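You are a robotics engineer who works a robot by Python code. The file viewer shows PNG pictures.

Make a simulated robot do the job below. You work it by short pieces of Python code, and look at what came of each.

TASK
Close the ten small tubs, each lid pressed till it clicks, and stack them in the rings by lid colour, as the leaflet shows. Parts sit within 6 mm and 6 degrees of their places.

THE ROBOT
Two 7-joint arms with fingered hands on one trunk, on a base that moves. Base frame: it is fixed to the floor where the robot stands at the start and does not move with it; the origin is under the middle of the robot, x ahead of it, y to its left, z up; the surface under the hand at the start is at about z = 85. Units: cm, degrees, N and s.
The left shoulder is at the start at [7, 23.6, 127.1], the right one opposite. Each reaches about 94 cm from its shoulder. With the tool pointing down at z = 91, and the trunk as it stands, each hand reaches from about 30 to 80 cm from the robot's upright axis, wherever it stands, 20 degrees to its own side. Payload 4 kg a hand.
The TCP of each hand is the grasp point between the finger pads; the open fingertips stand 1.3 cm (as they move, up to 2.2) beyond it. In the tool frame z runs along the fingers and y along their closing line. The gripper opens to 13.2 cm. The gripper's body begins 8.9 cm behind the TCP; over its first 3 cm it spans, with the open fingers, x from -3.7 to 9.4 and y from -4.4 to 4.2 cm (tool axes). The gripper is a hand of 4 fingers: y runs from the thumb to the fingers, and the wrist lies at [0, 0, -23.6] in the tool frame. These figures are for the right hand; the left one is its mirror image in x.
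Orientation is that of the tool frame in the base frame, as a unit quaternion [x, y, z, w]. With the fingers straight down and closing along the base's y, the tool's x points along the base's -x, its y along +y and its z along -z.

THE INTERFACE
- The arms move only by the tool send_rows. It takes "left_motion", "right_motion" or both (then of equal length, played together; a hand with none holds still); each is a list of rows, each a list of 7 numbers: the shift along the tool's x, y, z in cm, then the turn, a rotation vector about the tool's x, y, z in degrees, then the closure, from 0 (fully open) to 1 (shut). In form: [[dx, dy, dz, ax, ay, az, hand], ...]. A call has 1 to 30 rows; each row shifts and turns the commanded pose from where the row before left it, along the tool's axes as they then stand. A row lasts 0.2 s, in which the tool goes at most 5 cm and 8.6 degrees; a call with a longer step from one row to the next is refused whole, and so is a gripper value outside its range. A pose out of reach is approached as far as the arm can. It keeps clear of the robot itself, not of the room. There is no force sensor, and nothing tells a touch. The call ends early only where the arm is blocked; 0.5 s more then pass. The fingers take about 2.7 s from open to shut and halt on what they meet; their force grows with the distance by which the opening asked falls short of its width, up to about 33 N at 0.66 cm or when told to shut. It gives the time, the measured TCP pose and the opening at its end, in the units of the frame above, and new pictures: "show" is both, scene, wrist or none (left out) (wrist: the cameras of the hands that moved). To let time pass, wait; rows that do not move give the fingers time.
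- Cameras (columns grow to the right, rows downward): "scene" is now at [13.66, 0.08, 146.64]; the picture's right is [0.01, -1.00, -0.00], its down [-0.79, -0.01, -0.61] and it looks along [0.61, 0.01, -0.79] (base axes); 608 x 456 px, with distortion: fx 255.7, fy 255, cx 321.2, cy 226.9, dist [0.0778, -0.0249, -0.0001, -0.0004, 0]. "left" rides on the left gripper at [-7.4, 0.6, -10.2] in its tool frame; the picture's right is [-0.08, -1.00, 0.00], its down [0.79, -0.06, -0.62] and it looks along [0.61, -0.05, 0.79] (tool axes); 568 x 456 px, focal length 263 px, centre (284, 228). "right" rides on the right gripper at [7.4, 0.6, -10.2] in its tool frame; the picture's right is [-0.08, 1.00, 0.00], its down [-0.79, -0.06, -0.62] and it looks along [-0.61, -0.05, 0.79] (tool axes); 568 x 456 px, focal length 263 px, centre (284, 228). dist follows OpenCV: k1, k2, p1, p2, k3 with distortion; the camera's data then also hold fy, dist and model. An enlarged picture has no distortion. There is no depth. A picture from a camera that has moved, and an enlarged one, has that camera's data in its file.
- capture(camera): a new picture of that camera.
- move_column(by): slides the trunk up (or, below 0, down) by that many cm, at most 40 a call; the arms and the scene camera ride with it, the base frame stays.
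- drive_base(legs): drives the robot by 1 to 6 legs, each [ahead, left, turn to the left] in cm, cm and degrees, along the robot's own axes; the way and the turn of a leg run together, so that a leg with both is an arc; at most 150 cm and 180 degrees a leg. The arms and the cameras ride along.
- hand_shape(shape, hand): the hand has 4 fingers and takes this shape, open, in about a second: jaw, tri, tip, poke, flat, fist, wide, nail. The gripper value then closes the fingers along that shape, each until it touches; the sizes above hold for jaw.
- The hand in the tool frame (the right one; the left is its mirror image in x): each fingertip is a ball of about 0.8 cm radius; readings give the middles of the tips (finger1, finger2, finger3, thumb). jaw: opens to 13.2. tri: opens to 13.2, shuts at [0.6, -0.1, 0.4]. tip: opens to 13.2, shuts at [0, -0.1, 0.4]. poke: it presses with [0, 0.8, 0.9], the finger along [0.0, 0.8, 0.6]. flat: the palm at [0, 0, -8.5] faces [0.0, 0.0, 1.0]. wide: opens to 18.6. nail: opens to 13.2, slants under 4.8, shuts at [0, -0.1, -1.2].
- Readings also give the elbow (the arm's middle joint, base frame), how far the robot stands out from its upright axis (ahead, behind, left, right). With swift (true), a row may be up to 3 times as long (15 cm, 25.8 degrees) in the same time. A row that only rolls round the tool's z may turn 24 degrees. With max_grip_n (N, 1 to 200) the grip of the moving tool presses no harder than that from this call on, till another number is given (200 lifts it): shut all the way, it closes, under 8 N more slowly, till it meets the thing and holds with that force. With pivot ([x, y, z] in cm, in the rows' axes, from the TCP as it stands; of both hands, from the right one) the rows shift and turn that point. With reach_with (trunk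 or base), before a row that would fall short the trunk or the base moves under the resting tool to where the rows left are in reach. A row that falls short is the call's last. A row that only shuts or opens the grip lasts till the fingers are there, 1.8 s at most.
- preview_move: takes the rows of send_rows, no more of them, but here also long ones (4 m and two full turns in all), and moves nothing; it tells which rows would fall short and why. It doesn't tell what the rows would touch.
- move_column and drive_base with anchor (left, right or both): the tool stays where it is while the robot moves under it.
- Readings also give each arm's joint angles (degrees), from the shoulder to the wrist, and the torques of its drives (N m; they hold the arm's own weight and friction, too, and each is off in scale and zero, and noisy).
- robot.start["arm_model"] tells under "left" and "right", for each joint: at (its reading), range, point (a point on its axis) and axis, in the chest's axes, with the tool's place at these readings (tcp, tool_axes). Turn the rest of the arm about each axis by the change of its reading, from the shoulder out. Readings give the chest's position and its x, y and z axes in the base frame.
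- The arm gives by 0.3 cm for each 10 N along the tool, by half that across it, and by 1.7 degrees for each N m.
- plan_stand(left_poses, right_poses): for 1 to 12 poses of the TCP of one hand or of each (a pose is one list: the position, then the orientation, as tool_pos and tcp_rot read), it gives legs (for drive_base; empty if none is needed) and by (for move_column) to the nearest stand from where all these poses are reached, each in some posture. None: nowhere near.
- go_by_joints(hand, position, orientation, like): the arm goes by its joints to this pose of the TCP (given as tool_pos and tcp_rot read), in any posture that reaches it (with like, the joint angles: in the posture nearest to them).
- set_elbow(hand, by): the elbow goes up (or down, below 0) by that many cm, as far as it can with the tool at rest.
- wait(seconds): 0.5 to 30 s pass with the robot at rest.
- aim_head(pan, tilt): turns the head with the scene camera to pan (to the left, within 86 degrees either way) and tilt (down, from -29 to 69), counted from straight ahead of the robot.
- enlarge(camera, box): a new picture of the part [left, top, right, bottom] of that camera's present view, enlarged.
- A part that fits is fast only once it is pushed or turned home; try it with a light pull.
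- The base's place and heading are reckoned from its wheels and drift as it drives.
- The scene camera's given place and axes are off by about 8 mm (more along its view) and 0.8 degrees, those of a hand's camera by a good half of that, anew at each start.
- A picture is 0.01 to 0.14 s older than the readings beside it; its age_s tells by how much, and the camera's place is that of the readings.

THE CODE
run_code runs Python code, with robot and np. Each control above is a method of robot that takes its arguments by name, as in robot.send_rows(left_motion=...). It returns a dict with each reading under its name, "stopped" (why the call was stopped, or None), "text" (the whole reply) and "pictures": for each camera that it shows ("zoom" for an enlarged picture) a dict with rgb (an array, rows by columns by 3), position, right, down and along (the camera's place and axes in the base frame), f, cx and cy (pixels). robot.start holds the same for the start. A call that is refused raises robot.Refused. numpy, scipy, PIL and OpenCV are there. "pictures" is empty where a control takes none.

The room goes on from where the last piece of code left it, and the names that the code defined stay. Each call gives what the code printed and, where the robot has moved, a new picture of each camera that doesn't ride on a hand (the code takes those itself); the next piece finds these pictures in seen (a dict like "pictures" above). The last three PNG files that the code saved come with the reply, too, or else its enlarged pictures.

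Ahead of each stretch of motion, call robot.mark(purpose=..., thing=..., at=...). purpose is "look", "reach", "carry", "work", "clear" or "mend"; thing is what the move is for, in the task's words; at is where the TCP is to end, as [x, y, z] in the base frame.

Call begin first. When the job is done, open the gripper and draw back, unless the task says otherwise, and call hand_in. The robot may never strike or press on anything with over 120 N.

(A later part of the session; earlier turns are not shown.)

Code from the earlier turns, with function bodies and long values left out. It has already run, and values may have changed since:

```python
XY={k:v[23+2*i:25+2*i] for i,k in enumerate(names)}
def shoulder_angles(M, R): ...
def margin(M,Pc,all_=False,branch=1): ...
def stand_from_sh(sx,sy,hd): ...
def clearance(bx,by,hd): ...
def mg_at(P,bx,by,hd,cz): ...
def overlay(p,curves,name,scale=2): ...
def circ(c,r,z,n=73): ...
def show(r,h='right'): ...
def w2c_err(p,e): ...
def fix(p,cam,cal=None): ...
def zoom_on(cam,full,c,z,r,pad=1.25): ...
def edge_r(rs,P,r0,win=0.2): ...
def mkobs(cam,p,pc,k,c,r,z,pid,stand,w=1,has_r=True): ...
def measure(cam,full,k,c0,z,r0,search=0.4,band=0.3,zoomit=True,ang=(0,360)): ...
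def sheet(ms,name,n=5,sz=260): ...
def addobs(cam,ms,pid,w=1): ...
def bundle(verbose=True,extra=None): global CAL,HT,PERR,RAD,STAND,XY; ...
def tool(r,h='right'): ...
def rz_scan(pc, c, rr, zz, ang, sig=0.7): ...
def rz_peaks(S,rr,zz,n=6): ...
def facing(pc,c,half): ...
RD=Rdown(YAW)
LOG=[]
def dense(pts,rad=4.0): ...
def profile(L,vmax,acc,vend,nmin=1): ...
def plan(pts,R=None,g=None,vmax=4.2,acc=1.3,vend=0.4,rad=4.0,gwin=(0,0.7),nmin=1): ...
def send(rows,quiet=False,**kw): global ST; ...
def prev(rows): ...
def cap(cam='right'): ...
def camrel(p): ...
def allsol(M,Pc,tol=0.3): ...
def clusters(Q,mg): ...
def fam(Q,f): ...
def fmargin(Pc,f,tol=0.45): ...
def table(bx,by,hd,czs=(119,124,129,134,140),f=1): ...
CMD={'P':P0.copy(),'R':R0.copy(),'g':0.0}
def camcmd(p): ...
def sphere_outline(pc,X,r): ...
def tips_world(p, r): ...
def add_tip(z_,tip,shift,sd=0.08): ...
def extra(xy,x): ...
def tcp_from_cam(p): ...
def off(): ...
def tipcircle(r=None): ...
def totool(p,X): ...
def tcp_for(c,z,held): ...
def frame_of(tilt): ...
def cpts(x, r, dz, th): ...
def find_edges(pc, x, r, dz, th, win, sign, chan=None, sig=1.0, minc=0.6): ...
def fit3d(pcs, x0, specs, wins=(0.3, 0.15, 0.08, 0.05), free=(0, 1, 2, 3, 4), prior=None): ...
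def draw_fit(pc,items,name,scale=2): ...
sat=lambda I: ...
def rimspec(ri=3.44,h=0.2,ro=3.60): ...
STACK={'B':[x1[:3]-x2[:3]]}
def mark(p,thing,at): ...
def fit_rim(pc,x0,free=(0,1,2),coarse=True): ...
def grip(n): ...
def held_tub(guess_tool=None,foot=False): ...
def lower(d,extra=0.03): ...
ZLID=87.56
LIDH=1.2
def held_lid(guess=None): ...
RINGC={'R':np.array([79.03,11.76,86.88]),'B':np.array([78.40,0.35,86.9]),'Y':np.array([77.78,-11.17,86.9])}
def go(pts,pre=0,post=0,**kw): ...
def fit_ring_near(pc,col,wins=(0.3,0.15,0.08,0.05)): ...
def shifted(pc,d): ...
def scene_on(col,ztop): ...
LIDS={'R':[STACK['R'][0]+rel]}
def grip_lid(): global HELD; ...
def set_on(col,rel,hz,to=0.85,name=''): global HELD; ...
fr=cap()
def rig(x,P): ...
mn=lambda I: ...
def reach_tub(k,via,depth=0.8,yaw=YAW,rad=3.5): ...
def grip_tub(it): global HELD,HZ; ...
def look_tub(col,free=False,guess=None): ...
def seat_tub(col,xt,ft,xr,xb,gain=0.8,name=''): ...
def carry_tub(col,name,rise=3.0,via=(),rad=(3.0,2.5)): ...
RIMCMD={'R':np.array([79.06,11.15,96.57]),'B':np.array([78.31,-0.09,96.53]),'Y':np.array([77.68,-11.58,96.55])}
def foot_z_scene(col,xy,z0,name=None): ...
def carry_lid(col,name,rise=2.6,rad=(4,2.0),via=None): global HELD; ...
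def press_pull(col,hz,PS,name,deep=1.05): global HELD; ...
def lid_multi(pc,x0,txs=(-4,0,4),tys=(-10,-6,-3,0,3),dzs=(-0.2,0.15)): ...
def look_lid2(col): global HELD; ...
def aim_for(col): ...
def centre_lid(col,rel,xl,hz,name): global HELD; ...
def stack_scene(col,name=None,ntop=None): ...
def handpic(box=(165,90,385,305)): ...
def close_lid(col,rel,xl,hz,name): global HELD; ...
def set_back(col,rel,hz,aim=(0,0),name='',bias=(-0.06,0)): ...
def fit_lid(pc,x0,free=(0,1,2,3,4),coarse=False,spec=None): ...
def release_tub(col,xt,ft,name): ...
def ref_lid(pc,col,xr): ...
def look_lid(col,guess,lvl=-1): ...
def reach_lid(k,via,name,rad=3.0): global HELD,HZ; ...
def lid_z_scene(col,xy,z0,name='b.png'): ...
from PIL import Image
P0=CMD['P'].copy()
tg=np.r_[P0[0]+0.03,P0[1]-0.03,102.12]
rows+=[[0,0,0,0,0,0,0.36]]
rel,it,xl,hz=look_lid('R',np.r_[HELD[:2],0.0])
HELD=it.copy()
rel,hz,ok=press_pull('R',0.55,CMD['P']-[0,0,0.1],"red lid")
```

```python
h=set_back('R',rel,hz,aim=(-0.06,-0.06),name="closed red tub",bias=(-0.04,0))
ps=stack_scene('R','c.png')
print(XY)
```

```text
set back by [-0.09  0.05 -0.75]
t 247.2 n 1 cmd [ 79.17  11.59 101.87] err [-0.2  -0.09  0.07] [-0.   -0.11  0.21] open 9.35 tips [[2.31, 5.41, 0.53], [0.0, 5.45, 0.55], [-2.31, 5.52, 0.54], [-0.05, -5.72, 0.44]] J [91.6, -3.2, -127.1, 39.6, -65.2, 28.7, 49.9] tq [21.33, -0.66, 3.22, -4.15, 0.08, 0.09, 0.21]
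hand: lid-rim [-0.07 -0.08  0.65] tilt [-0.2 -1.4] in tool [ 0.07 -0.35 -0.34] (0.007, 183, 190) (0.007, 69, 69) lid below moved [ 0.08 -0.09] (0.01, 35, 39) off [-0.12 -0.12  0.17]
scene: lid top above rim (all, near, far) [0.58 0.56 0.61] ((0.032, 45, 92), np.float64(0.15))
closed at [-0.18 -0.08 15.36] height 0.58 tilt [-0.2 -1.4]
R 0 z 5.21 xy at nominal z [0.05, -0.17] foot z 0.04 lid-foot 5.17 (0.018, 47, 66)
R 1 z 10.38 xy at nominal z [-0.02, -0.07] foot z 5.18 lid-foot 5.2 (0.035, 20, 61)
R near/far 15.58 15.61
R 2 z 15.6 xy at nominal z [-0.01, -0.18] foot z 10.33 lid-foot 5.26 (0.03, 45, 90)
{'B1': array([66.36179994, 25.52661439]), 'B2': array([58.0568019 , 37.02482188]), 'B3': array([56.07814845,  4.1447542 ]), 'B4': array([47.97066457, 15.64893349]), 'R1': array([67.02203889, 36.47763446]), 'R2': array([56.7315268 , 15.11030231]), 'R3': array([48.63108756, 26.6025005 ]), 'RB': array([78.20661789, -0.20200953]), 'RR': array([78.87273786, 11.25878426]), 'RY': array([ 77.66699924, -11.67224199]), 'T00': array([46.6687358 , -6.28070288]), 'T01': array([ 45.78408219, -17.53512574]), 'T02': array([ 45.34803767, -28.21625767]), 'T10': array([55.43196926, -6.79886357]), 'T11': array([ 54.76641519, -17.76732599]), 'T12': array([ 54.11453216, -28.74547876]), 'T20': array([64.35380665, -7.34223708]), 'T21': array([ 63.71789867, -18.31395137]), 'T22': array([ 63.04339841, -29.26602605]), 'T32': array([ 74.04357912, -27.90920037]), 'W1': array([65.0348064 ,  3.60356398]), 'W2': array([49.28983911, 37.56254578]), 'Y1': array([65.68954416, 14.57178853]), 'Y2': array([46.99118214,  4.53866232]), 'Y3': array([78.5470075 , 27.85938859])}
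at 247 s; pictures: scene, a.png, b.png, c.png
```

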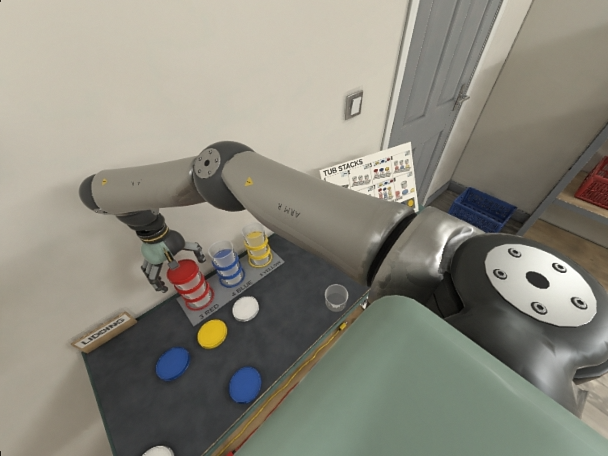

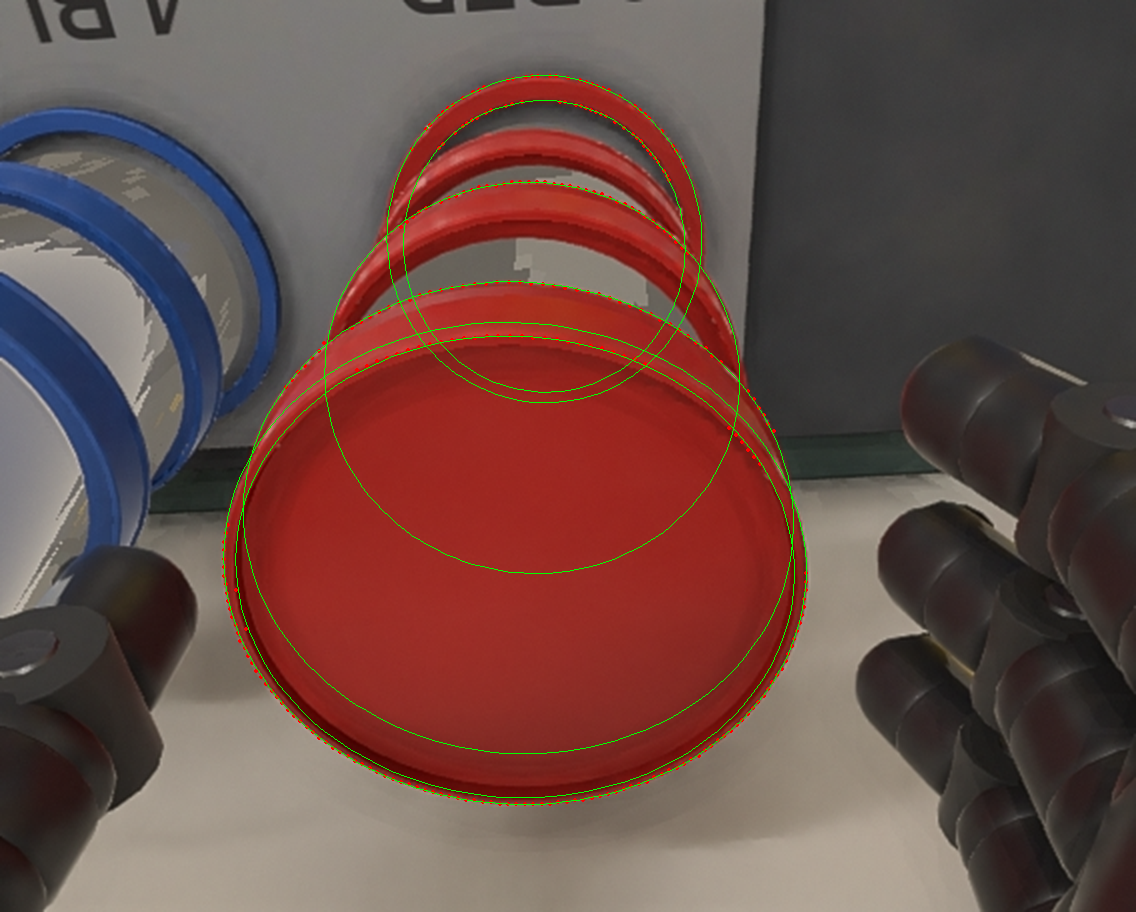

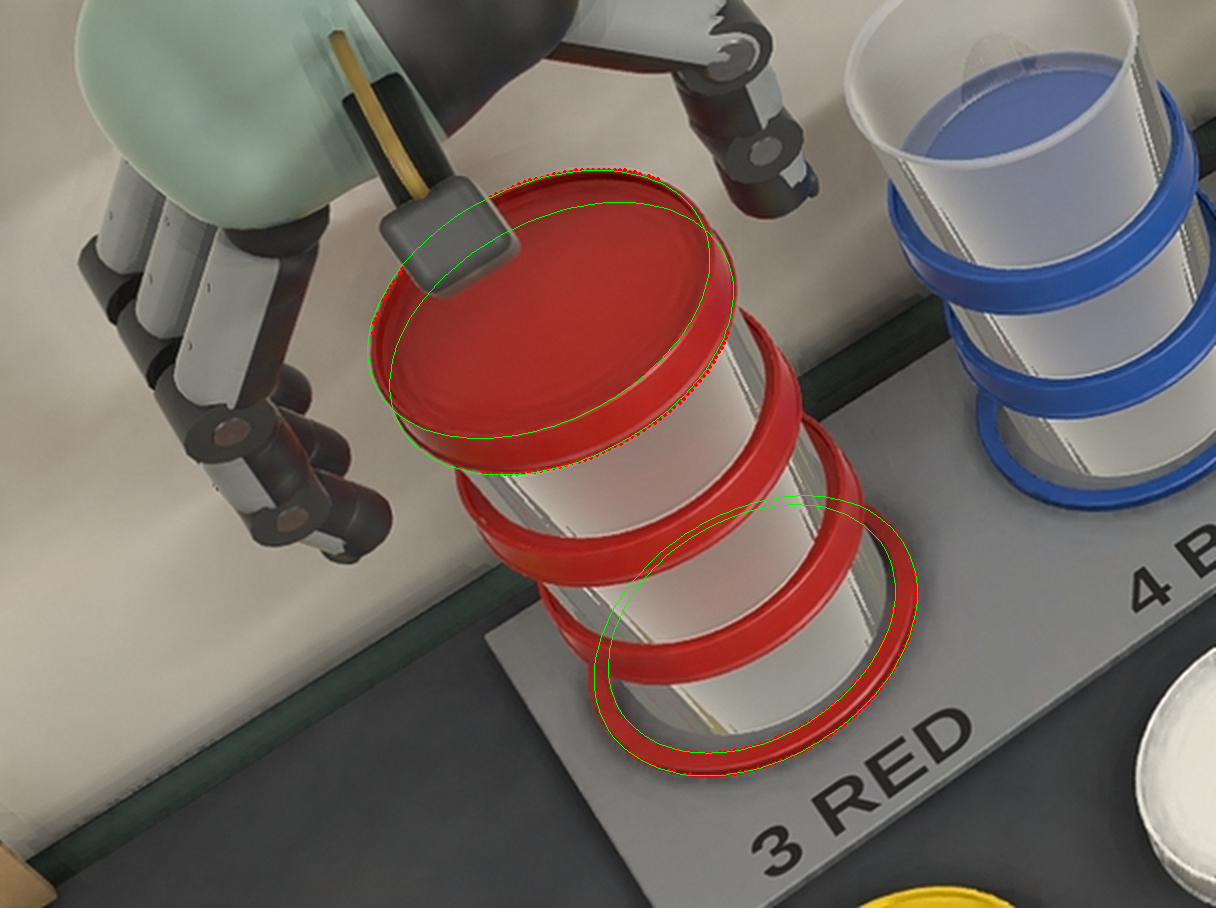

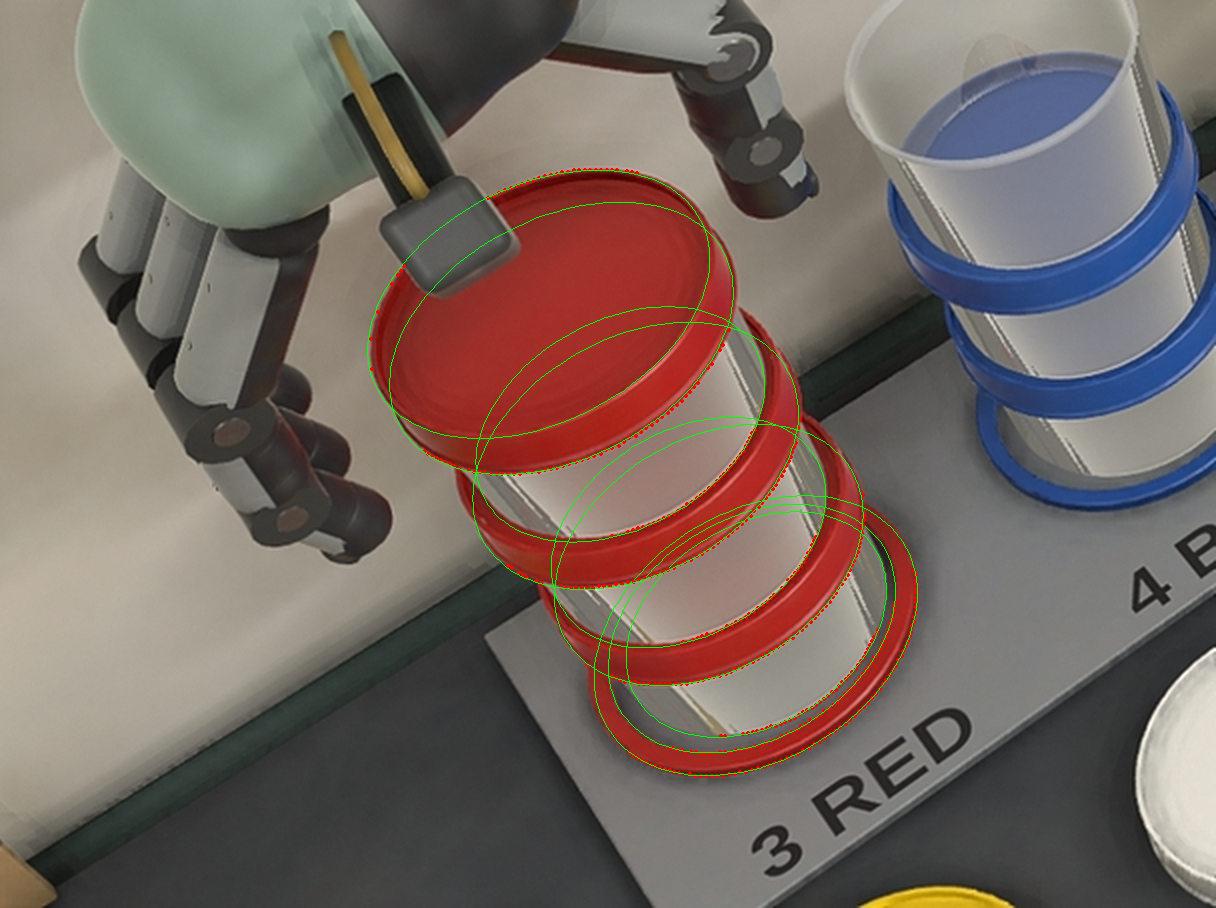

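```python
def tops():
    return {c:RINGC[c][2]+(LIDS[c][-1][2] if len(LIDS[c])==len(STACK[c]) else STACK[c][-1][2]) for c in 'RBY'}
def clear_path(pts,rad,held=None,half=5.6,skip=(0,0)):
    D=dense([CMD['P']]+list(pts),rad); sl=np.r_[0,np.cumsum(np.linalg.norm(np.diff(D,axis=0),axis=1))]
    D=D[(sl>=skip[0])&(sl<=sl[-1]-skip[1])]
    B=[(x,half,0.5,0.85) for x in(-2.3,0,2.3)]+[(0,-half-0.2,0.4,0.85)]+[(x,half+1.6,-2.5,1.1) for x in(-2.3,0,2.3)]+[(0,-half-1.9,-2.5,1.2),(7.4,0.6,-10.2,2.0),(0,0,-12,4.0)]
    if held: B+=[(3.85*np.cos(a),-0.3+3.85*np.sin(a),z,0.05) for a in np.linspace(0,2*np.pi,24) for z in (0,held)]
    B=np.array(B); X=D[:,None,:]+(B[:,:3]@RD.T)[None]; out={}
    for c,zt in tops().items():
        dr=np.linalg.norm(X[...,:2]-RINGC[c][:2],axis=-1)-3.95; dz=X[...,2]-zt
        d=np.where((dr<0)&(dz<0),np.maximum(dr,dz),np.hypot(np.maximum(dr,0),np.maximum(dz,0)))-B[:,3]
        i,j=np.unravel_index(d.argmin(),d.shape); out[c]=(round(float(d.min()),2),D[i].round(1).tolist(),int(j))
    return out
P0=CMD['P'].copy(); tg=np.r_[XY['B1'],ZLID]
via=[P0+[0,0,4.2],np.array([71.5,18.0,105.6])]; rad=[2.0,5.0,4.0]
cl=clear_path(via+[tg+[0,0,6],tg],rad,skip=(2.5,0)); print(cl,tops())
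assert min(v[0] for v in cl.values())>1.0
reach_lid('B1',via,"blue lid",rad=rad)
grip_lid()
```

```text
{'R': (1.66, [79.1, 11.6, 104.6], 3), 'B': (2.32, [79.1, 11.6, 104.6], 3), 'Y': (11.82, [79.1, 11.6, 104.6], 7)} {'R': np.float64(102.23635086316008), 'B': np.float64(101.813359815682), 'Y': np.float64(101.75551531751978)}
t 250.7 n 12 cmd [66.43 25.9  87.56] err [ 0.   -0.38 -0.12] [-0.   -0.11  0.21] open 9.36 tips [[2.31, 5.41, 0.53], [0.0, 5.45, 0.55], [-2.31, 5.52, 0.54], [-0.05, -5.72, 0.44]] J [76.7, -11.6, -121.7, 48.8, -59.2, 7.9, 67.5] tq [17.39, -3.61, 4.01, -1.93, 0.01, 0.18, 0.22]
lid on mat [66.41 25.63 87.58 -0.02  0.3 ] (0.009, 267, 281) in tool [ 0.05  0.04 -0.12] off [ 0.02 -0.3  -0.1 ]
t 252.2 n 1 cmd [66.43 25.9  87.56] err [-0.02 -0.4  -0.12] [-0.   -0.11  0.21] open 7.1 tips [[2.25, 3.83, 0.56], [0.02, 4.54, 0.54], [-2.39, 3.65, 0.43], [-0.03, -5.09, 0.3]] J [76.7, -11.6, -121.7, 48.9, -59.3, 7.9, 67.5] tq [18.13, -3.4, 4.05, -1.86, 0.06, 0.08, 0.23]
tipcircle (array([ 0.09, -0.33,  4.75]), array([-0.07,  0.12, -0.06,  0.01]))
held lid [66.3  25.27 87.57  0.    0.28] (0.011, 267, 274) in tool [ 0.11 -0.32 -0.11] tips [ 0.09 -0.33  4.75]
at 252 s; pictures: scene, c.png
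```

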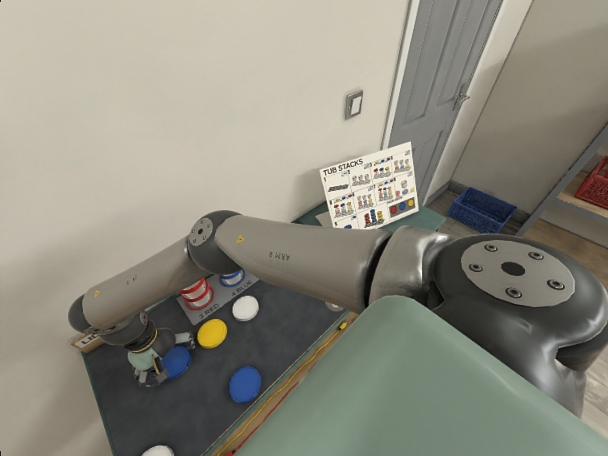

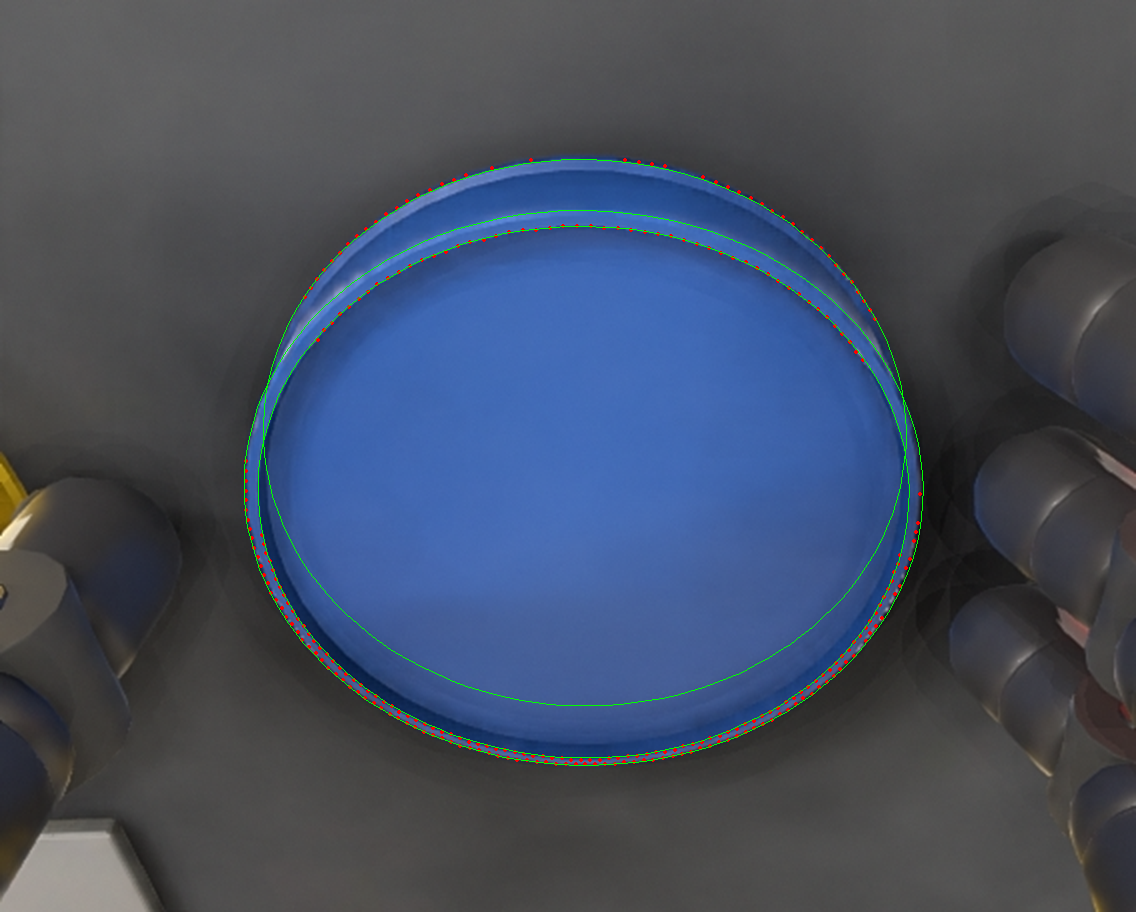

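```python
def look_high(col):
    global HELD
    pc=handpic((160,50,410,310)); P,R=tcp_from_cam(fr); xl,El,q=fit_lid(pc,np.r_[P+R@HELD,0,0]); HELD=totool(fr,xl[:3])
    xr,Er,q2=fit_ring_near(pc,col); dl,item,q3=ref_lid(pc,col,xr); S=STACK[col][-1]
    xt,Et,qt=fit3d(pc,np.r_[xr[:3]+S,0,0],[(3.44,0,(-34,34),+1,None)],free=(0,1),wins=(0.2,0.1,0.05))
    xo,Eo,qo=fit3d(pc,np.r_[xr[:3]+S,0,0],[(3.60,0,(-40,40),-1,None)],free=(0,1),wins=(0.15,0.08,0.05))
    dt=xt[:2]-xr[:2]-S[:2]; rel=xl[:3]-xr[:3]-S
    print('lid rel recorded rim',rel.round(2),'tilt',xl[3:].round(1),q,'in tool',HELD.round(2),'| lid below',dl.round(2),q3,'| rim now (inner)',dt.round(2),qt,'(outer)',(xo[:2]-xr[:2]-S[:2]).round(2),qo,'off',off().round(2))
    draw_fit(pc,[(xl,El),(xr,Er),item,(xt,Et)],'a.png')
    return rel,dl,dt,xl
def carry_lid2(col,name,via=None,rad=(8,2.0),rise=4.2,hover=2.8):
    rim=RIMCMD[col]; tg=tcp_for(rim[:2],rim[2]+LIDH,HELD+[-0.06,0.0,0.05]); top=tg[2]+rise
    pts=(via or [np.r_[CMD['P'][:2],top]])+[np.r_[tg[:2],top],tg+[0,0,hover]]
    cl=clear_path(pts,list(rad),held=1.2,half=4.6); print(cl); assert min(v[0] for v in cl.values())>1.5
    mark("carry",name,tg); go(pts,rad=list(rad),vend=0.2,pre=2)
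    return look_high(col)
rel,dl,dt,xl=carry_lid2('B',"blue lid",rad=(9,1.3))
```

```text
{'R': (3.18, [78.3, 0.2, 105.8], 1), 'B': (2.75, [78.3, 0.2, 105.8], 11), 'Y': (3.97, [78.3, 0.2, 105.8], 3)}
t 256.2 n 17 cmd [ 78.31   0.2  105.82] err [-0.19 -0.32 -0.17] [-0.   -0.11  0.21] open 6.95 tips [[2.3, 3.82, 0.49], [0.03, 4.38, 0.46], [-2.39, 3.65, 0.43], [0.0, -4.83, 0.35]] J [98.1, 14.8, -122.9, 55.6, -67.9, 23.3, 44.3] tq [21.29, -0.43, 4.68, -3.34, 0.14, -0.05, 0.28]
lid rel recorded rim [-0.13  0.08  3.77] tilt [-0.1  0. ] (0.009, 190, 190) in tool [ 0.07 -0.26 -0.01] | lid below [0.01 0.03] (0.013, 33, 35) | rim now (inner) [-0.01  0.03] (0.007, 34, 34) (outer) [-0.    0.02] (0.009, 37, 37) off [-0.2  -0.24 -0.24]
at 256 s; pictures: scene, a.png
```

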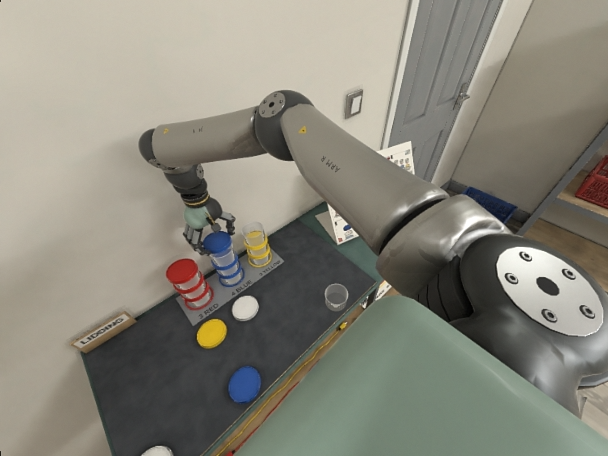

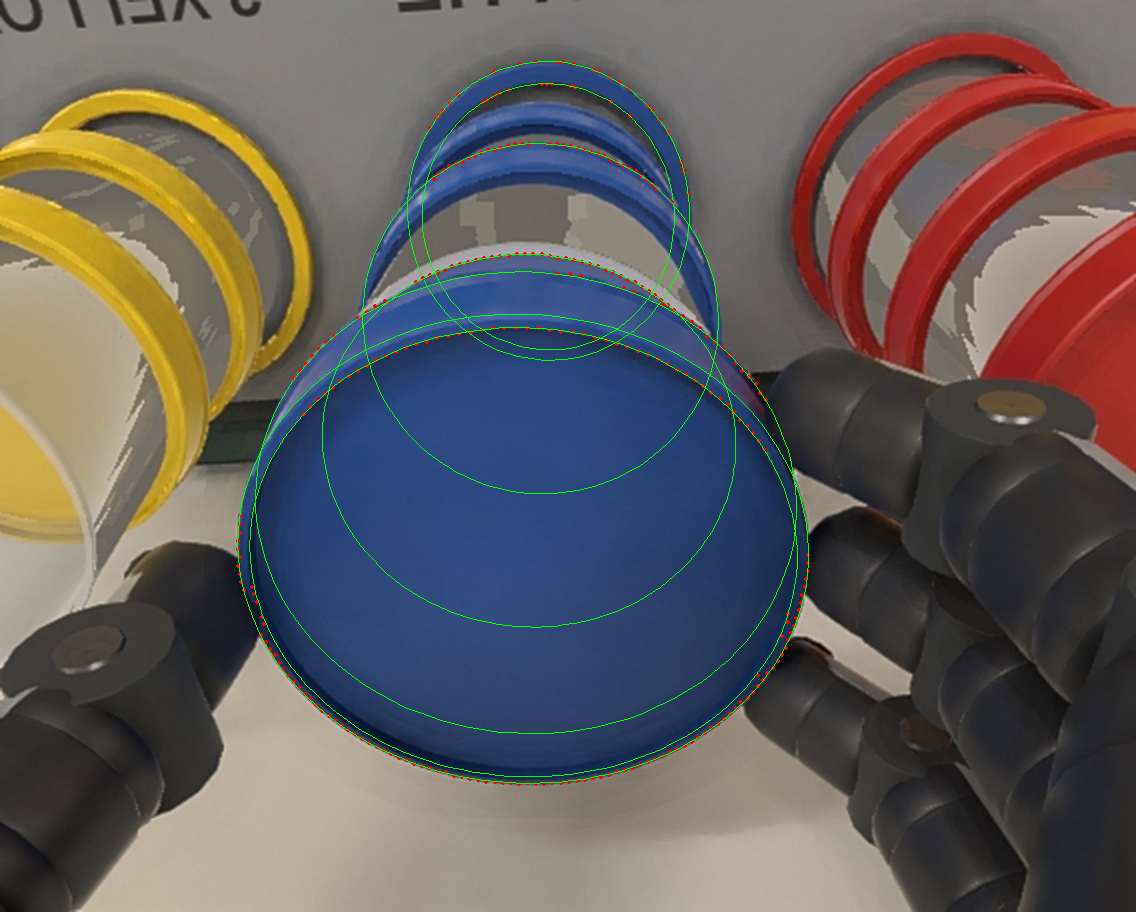

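```python
def come_down(col,rel,dt,name,gain=0.8,aimx=0.04):
    global HELD
    e=rel[:2]-dt-[aimx,0]; d=np.r_[-e*gain,-(rel[2]-1.72)]; mark("carry",name,CMD['P']+d); print('down by',d.round(2))
    send(plan([CMD['P']+d],vmax=0.9,vend=0.2))
    rel,HELD,xl,hz=look_lid(col,HELD); return rel,xl,hz
rel,xl,hz=come_down('B',rel,dt,"blue lid")
```

```text
down by [ 0.13 -0.04 -2.05]
t 257.8 n 3 cmd [ 78.44   0.16 103.76] err [-0.04 -0.06 -0.06] [-0.   -0.11  0.21] open 6.95 tips [[2.3, 3.82, 0.49], [0.03, 4.38, 0.46], [-2.39, 3.65, 0.43], [0.0, -4.83, 0.35]] J [95.8, 13.7, -123.3, 53.1, -66.5, 23.1, 43.8] tq [21.21, -0.51, 4.54, -3.14, 0.01, -0.04, 0.25]
hand: lid-rim [0.16 0.13 1.76] tilt [0.  0.1] in tool [ 0.07 -0.26 -0.02] (0.009, 194, 194) (0.001, 33, 33) lid below moved [0.01 0.  ] (0.006, 34, 36) off [ 0.06 -0.04 -0.2 ]
scene: lid top above rim (all, near, far) [1.85 1.84 1.86] ((0.016, 90, 108), np.float64(0.07))
at 258 s; pictures: scene, a.png, b.png
```

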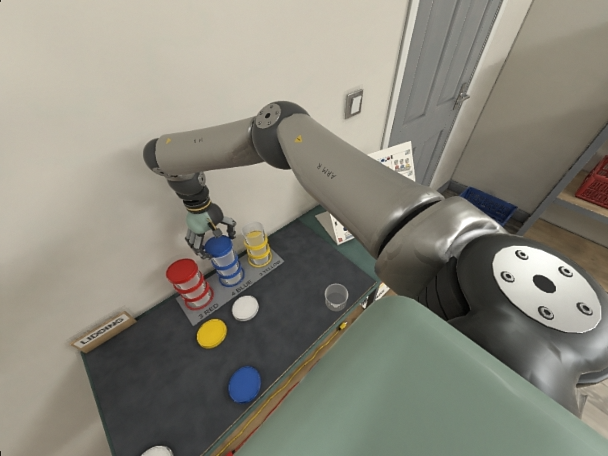

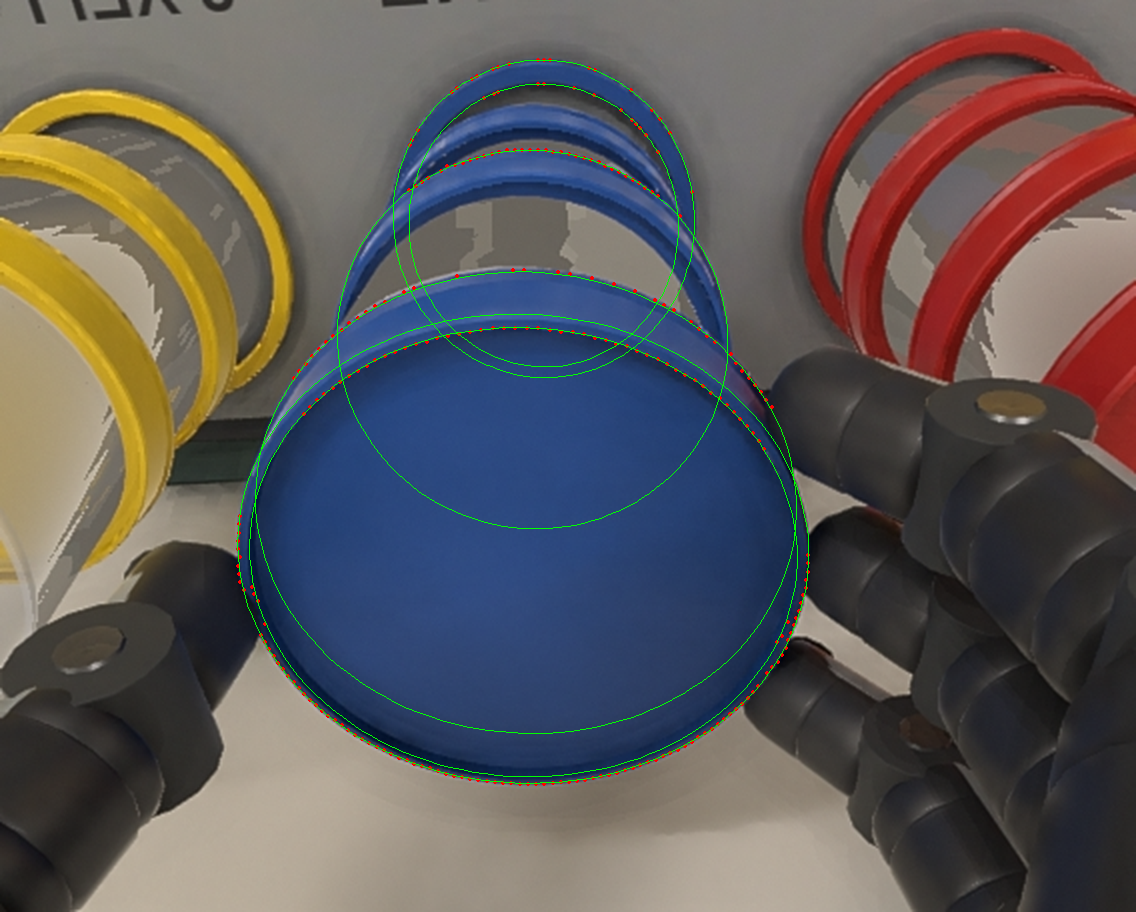

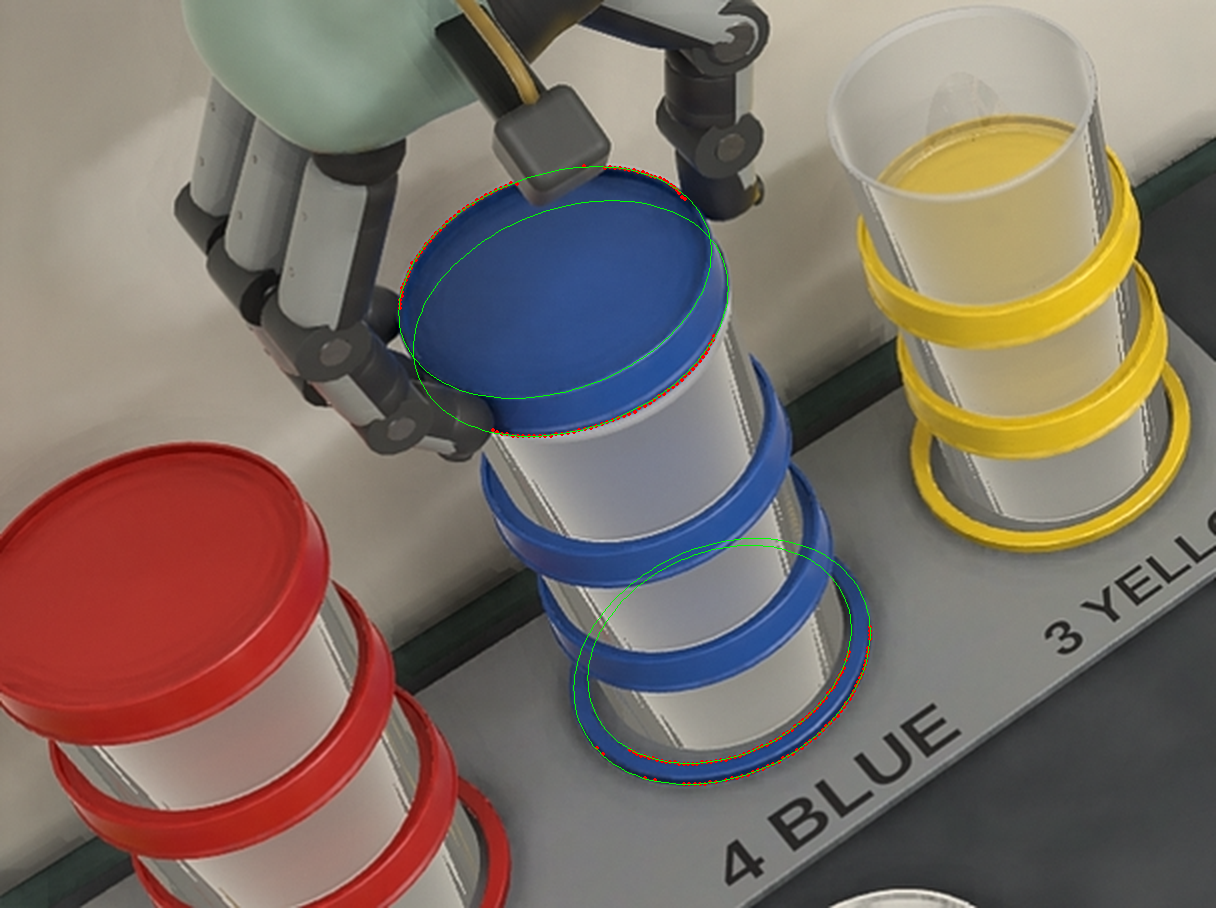

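```python
def nudge(col,rel,hz,name,aim=(0.03,0.0),gain=0.62,to=1.6):
    global HELD
    d=np.r_[-(rel[:2]-aim)*gain,-max(hz-to,0)]; mark("carry",name,CMD['P']+d); print('centre by',d.round(2))
    send(plan([CMD['P']+d],vmax=0.3,vend=0.15,nmin=2))
    rel,HELD,xl,hz=look_lid(col,HELD); return rel,xl,hz
rel,xl,hz=nudge('B',rel,hz,"blue lid",aim=(0.02,0.01),to=1.68)
```

```text
centre by [-0.09 -0.08 -0.17]
t 258.5 n 2 cmd [ 78.36   0.09 103.59] err [-0.09 -0.03  0.05] [-0.   -0.11  0.21] open 6.95 tips [[2.3, 3.82, 0.49], [0.03, 4.38, 0.46], [-2.39, 3.65, 0.43], [0.0, -4.83, 0.35]] J [95.8, 14.0, -123.2, 53.6, -66.5, 22.8, 44.0] tq [21.38, -0.66, 4.44, -3.48, 0.16, -0.01, 0.28]
hand: lid-rim [0.05 0.05 1.73] tilt [0.  0.2] in tool [ 0.07 -0.25 -0.01] (0.007, 189, 189) (0.001, 37, 37) lid below moved [0.03 0.02] (0.011, 36, 36) off [-0.11 -0.08 -0.07]
scene: lid top above rim (all, near, far) [1.75 1.75 1.75] ((0.013, 99, 107), np.float64(0.07))
at 259 s; pictures: scene, a.png, b.png
```

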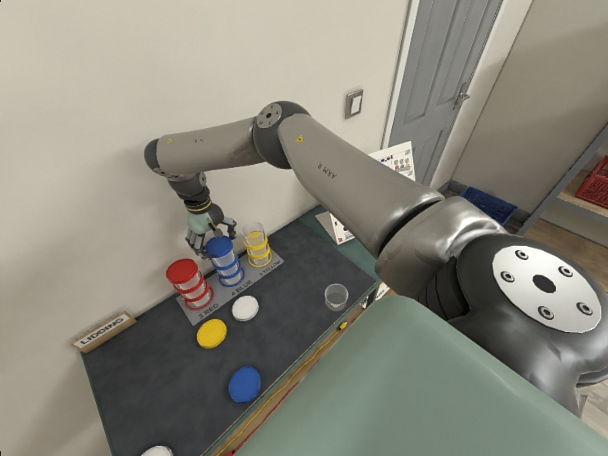

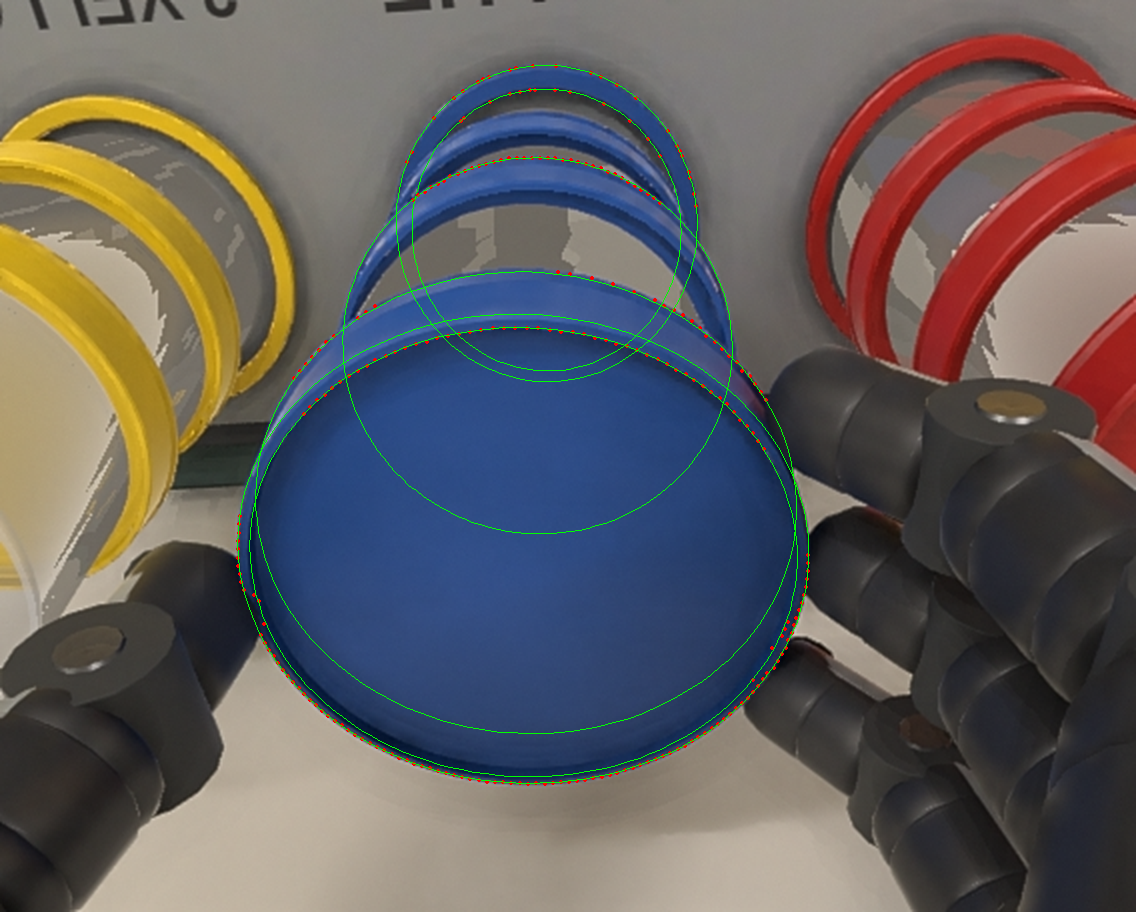

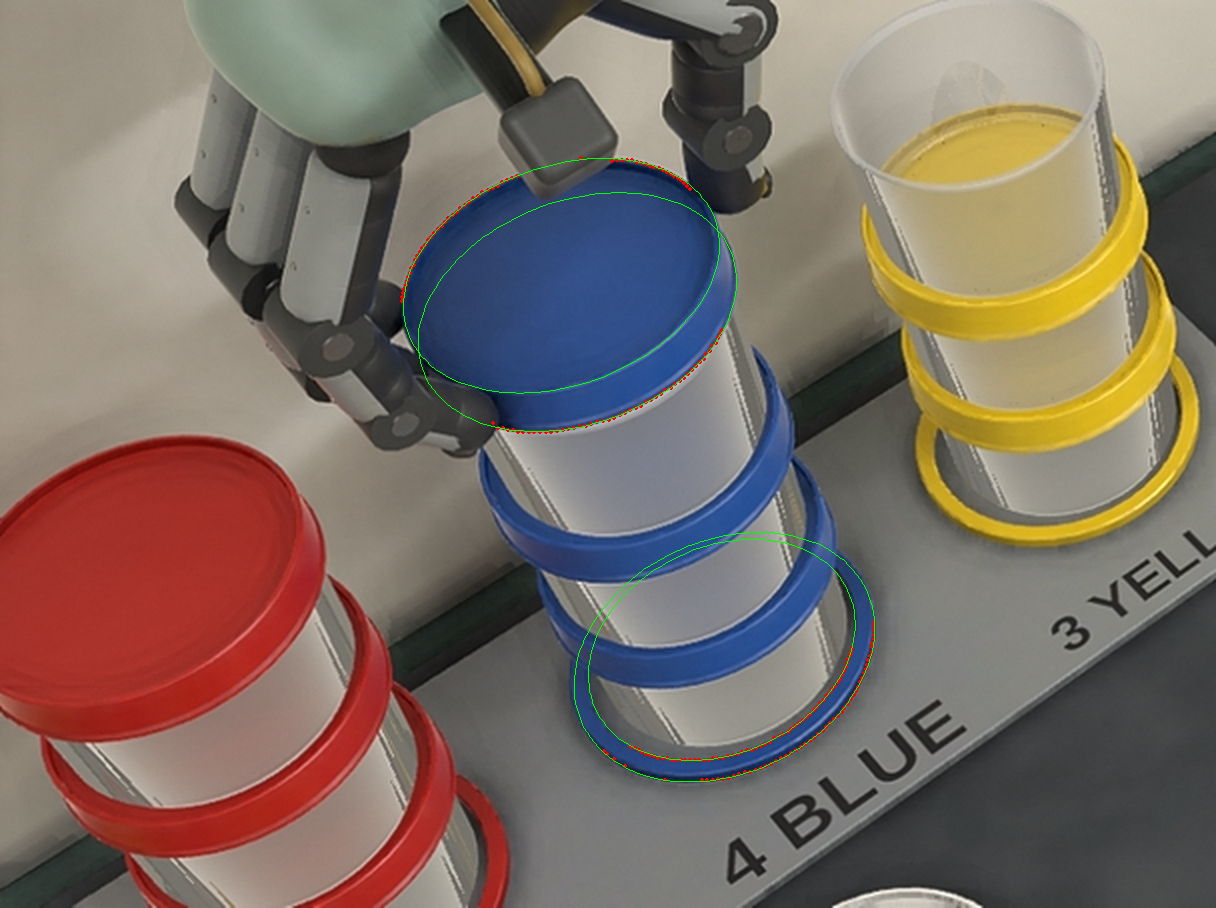

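```python
rel,hz,ok=close_lid('B',rel,xl,hz,"blue lid"); print(ok)
```

```text
t 259.8 n 4 cmd [ 78.36   0.09 102.17] err [-0.19 -0.09  0.2 ] [-0.35 -0.1   0.21] open 6.81 tips [[2.34, 3.66, 0.53], [0.02, 4.33, 0.55], [-2.39, 3.65, 0.43], [-0.04, -4.66, 0.37]] J [94.4, 13.3, -123.5, 52.2, -65.7, 22.3, 43.8] tq [18.05, -1.13, 3.72, -2.84, 0.27, 0.4, 0.18]
hand: lid-rim [0.13 0.07 0.64] tilt [-1.2 -1.7] in tool [-0.08 -0.37 -0.17] (0.008, 127, 130) (0.001, 38, 38) lid below moved [ 0.05 -0.11] (0.011, 36, 38) off [-0.01 -0.06  0.11]
scene: lid top above rim (all, near, far) [0.67 0.67 0.65] ((0.036, 28, 74), np.float64(0.21))
t 261.0 n 4 cmd [ 78.36   0.09 101.32] err [ 0.14 -0.08  0.33] [ 0.34 -0.12  0.21] open 6.44 tips [[2.26, 3.53, 0.51], [-0.06, 4.15, 0.49], [-2.28, 3.5, 0.47], [0.02, -4.46, 0.31]] J [93.4, 13.0, -123.6, 50.7, -64.9, 22.9, 43.1] tq [16.76, 0.28, 2.7, -2.43, -0.13, -0.55, 0.22]
hand: lid-rim [0.14 0.04 0.5 ] tilt [-2.6 -1.1] in tool [ 0.02 -0.35 -0.63] (0.007, 184, 189) (0.007, 68, 68) lid below moved [0.04 0.02] (0.01, 39, 39) off [0.23 0.11 0.36]
scene: lid top above rim (all, near, far) [0.57 0.61 0.57] ((0.031, 45, 95), np.float64(0.02))
foot pressed -4.69 (0.012, 36, 40)
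Traceback (most recent call last):
  File "code100", line 1, in <module>
    rel,hz,ok=close_lid('B',rel,xl,hz,"blue lid"); print(ok)
              ~~~~~~~~~^^^^^^^^^^^^^^^^^^^^^^^^^^
  File "code76", line 12, in close_lid
    return press_pull(col,hz,CMD['P']+[0,0,0.2],name)
  File "code69", line 8, in press_pull
    assert np.abs(xl[3:]).max()<2 and hz<0.7 and ST['right_opening']>6.3,'check the lid'
           ^^^^^^^^^^^^^^^^^^^^^^^^^^^^^^^^^^^^^^^^^^^^^^^^^^^^^^^^^^^^^
AssertionError: check the lid
at 261 s; pictures: scene, a.png, b.png
```

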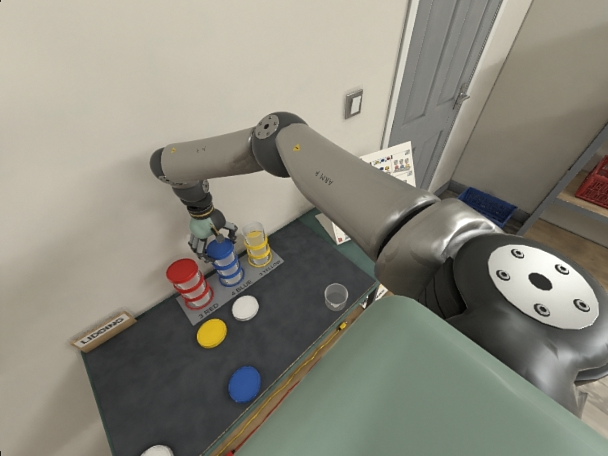

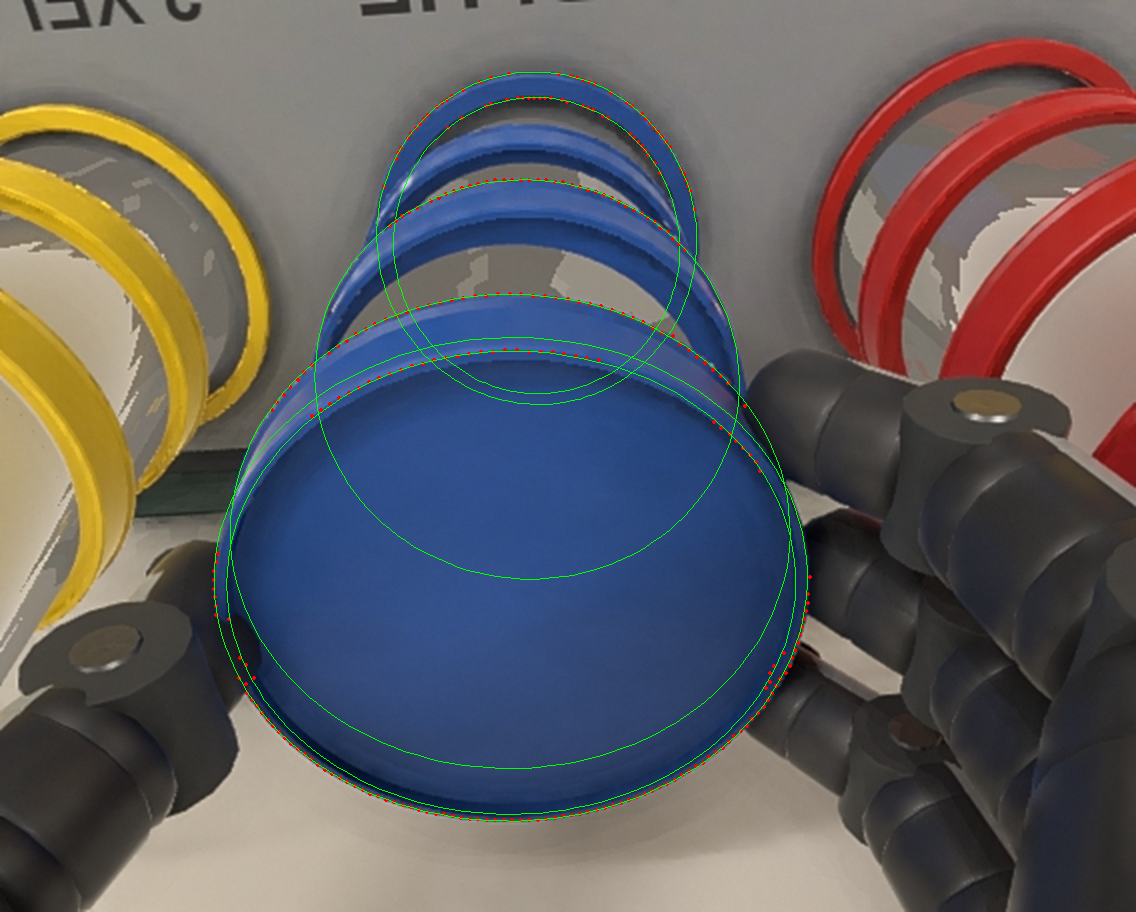

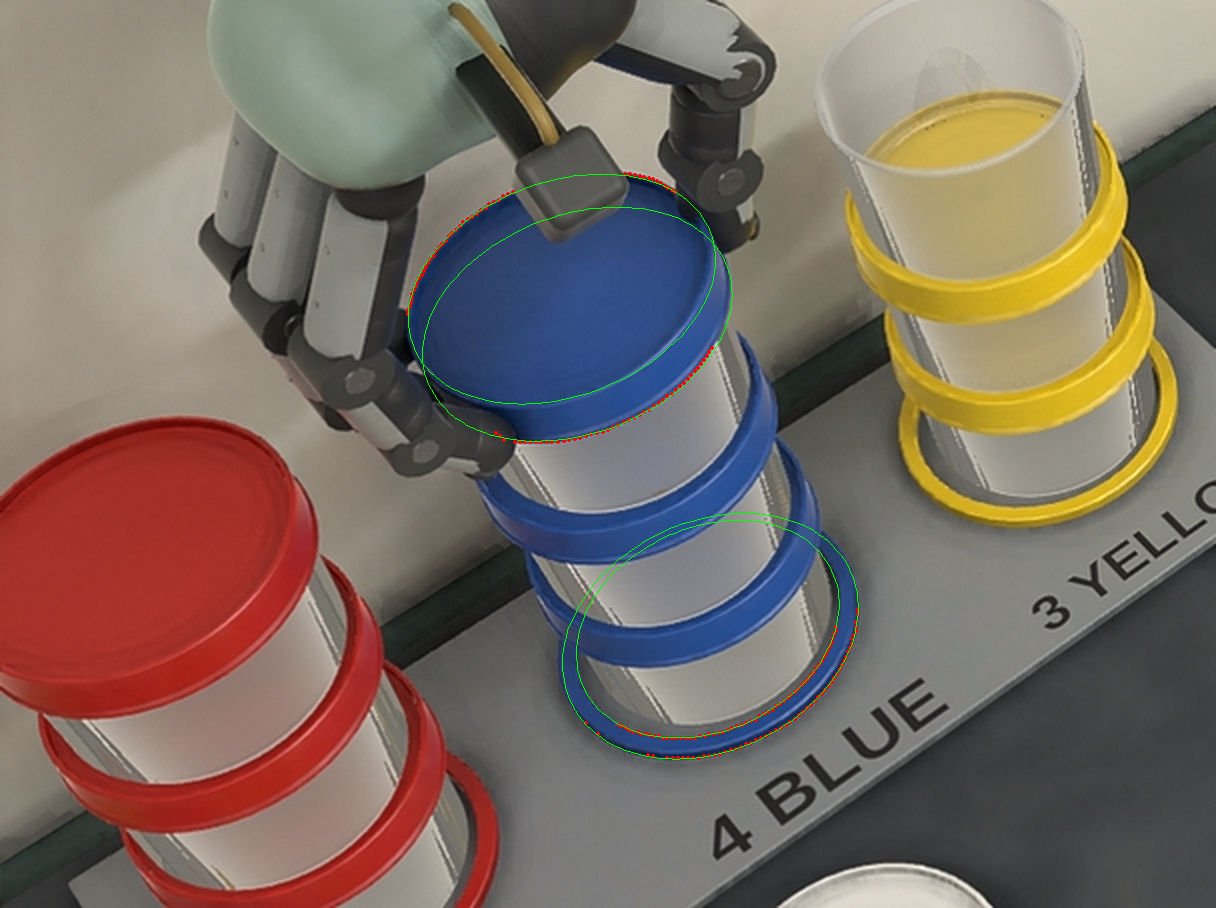

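```python
rel,x=look_lid2('B')
ps,ring,sh,q=scene_on('B',103)
Image.fromarray(ps['rgb']).resize((1216,912),Image.BICUBIC).save('c.png')
for l in LOG[-4:]: print(l[0].round(2),l[1].round(2),l[2].round(2),l[3]['right_opening'],l[3]['right_joint torques'])
print(LOG[-1][3]['text'][:1500])
```

```text
lid-rim [0.16 0.06 0.51] tilt [-2.6 -1. ] (0.008, 186, 199) in tool [ 0.02 -0.35 -0.65] skirt centre [ 0.18 -0.   -0.79]
foot [ 0.3  -0.07] (0.005, 42, 42)
[ 78.44   0.16 103.76] [-0.04 -0.06 -0.06] [-0.   -0.11  0.21] 6.95 [21.21, -0.51, 4.54, -3.14, 0.01, -0.04, 0.25]
[ 78.36   0.09 103.59] [-0.09 -0.03  0.05] [-0.   -0.11  0.21] 6.95 [21.38, -0.66, 4.44, -3.48, 0.16, -0.01, 0.28]
[ 78.36   0.09 102.17] [-0.19 -0.09  0.2 ] [-0.35 -0.1   0.21] 6.81 [18.05, -1.13, 3.72, -2.84, 0.27, 0.4, 0.18]
[ 78.36   0.09 101.32] [ 0.14 -0.08  0.33] [ 0.34 -0.12  0.21] 6.44 [16.76, 0.28, 2.7, -2.43, -0.13, -0.55, 0.22]
t: 261.0
left_tool_pos: [55.47, 53.17, 121.61]
left_tcp_rot: [0.017, 1.0, 0.0, -0.001]
left_opening: 13.19
left_shape: jaw
left_fingertips: [[-2.31, 7.35, 0.5], [0.01, 7.43, 0.48], [2.3, 7.36, 0.52], [-0.01, -7.56, 0.38]]
left_joint angles: [142.7, 57.6, -134.8, 123.6, -77.8, 22.5, -122.2]
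left_joint torques: [9.69, -10.11, 7.86, -3.27, 0.02, -0.14, 0.11]
left_elbow: [34.27, 72.93, 156.78]
right_tool_pos: [78.5, 0.01, 101.65]
right_tcp_rot: [0.027, 1.0, 0.003, 0.001]
right_opening: 6.44
right_shape: jaw
right_fingertips: [[2.26, 3.53, 0.51], [-0.06, 4.15, 0.49], [-2.28, 3.5, 0.47], [0.02, -4.46, 0.31]]
right_joint angles: [93.4, 13.0, -123.6, 50.7, -64.9, 22.9, 43.1]
right_joint torques: [16.76, 0.28, 2.7, -2.43, -0.13, -0.55, 0.22]
right_elbow: [51.8, -8.48, 141.91]
right joints allow a turn about the tool's z of: [150.0, -230.0]
trunk travel left (down, up): [-90.0, 4.0]
robot x, y, heading: [11.06, 21.92, -2.0]
stands out: [73.4, 28.8, 60.0, 37.1]
chest position: [11.65, 21.79, 141.85]
chest axes: [[0.9994, -0.0344, -0.0029], [0.0343, 0.9994, -0.0012], [0.0029, 0.0011, 1.0]]
head pan, tilt: [-45.0, 46.0]
at 261 s; pictures: a.png, c.png
```

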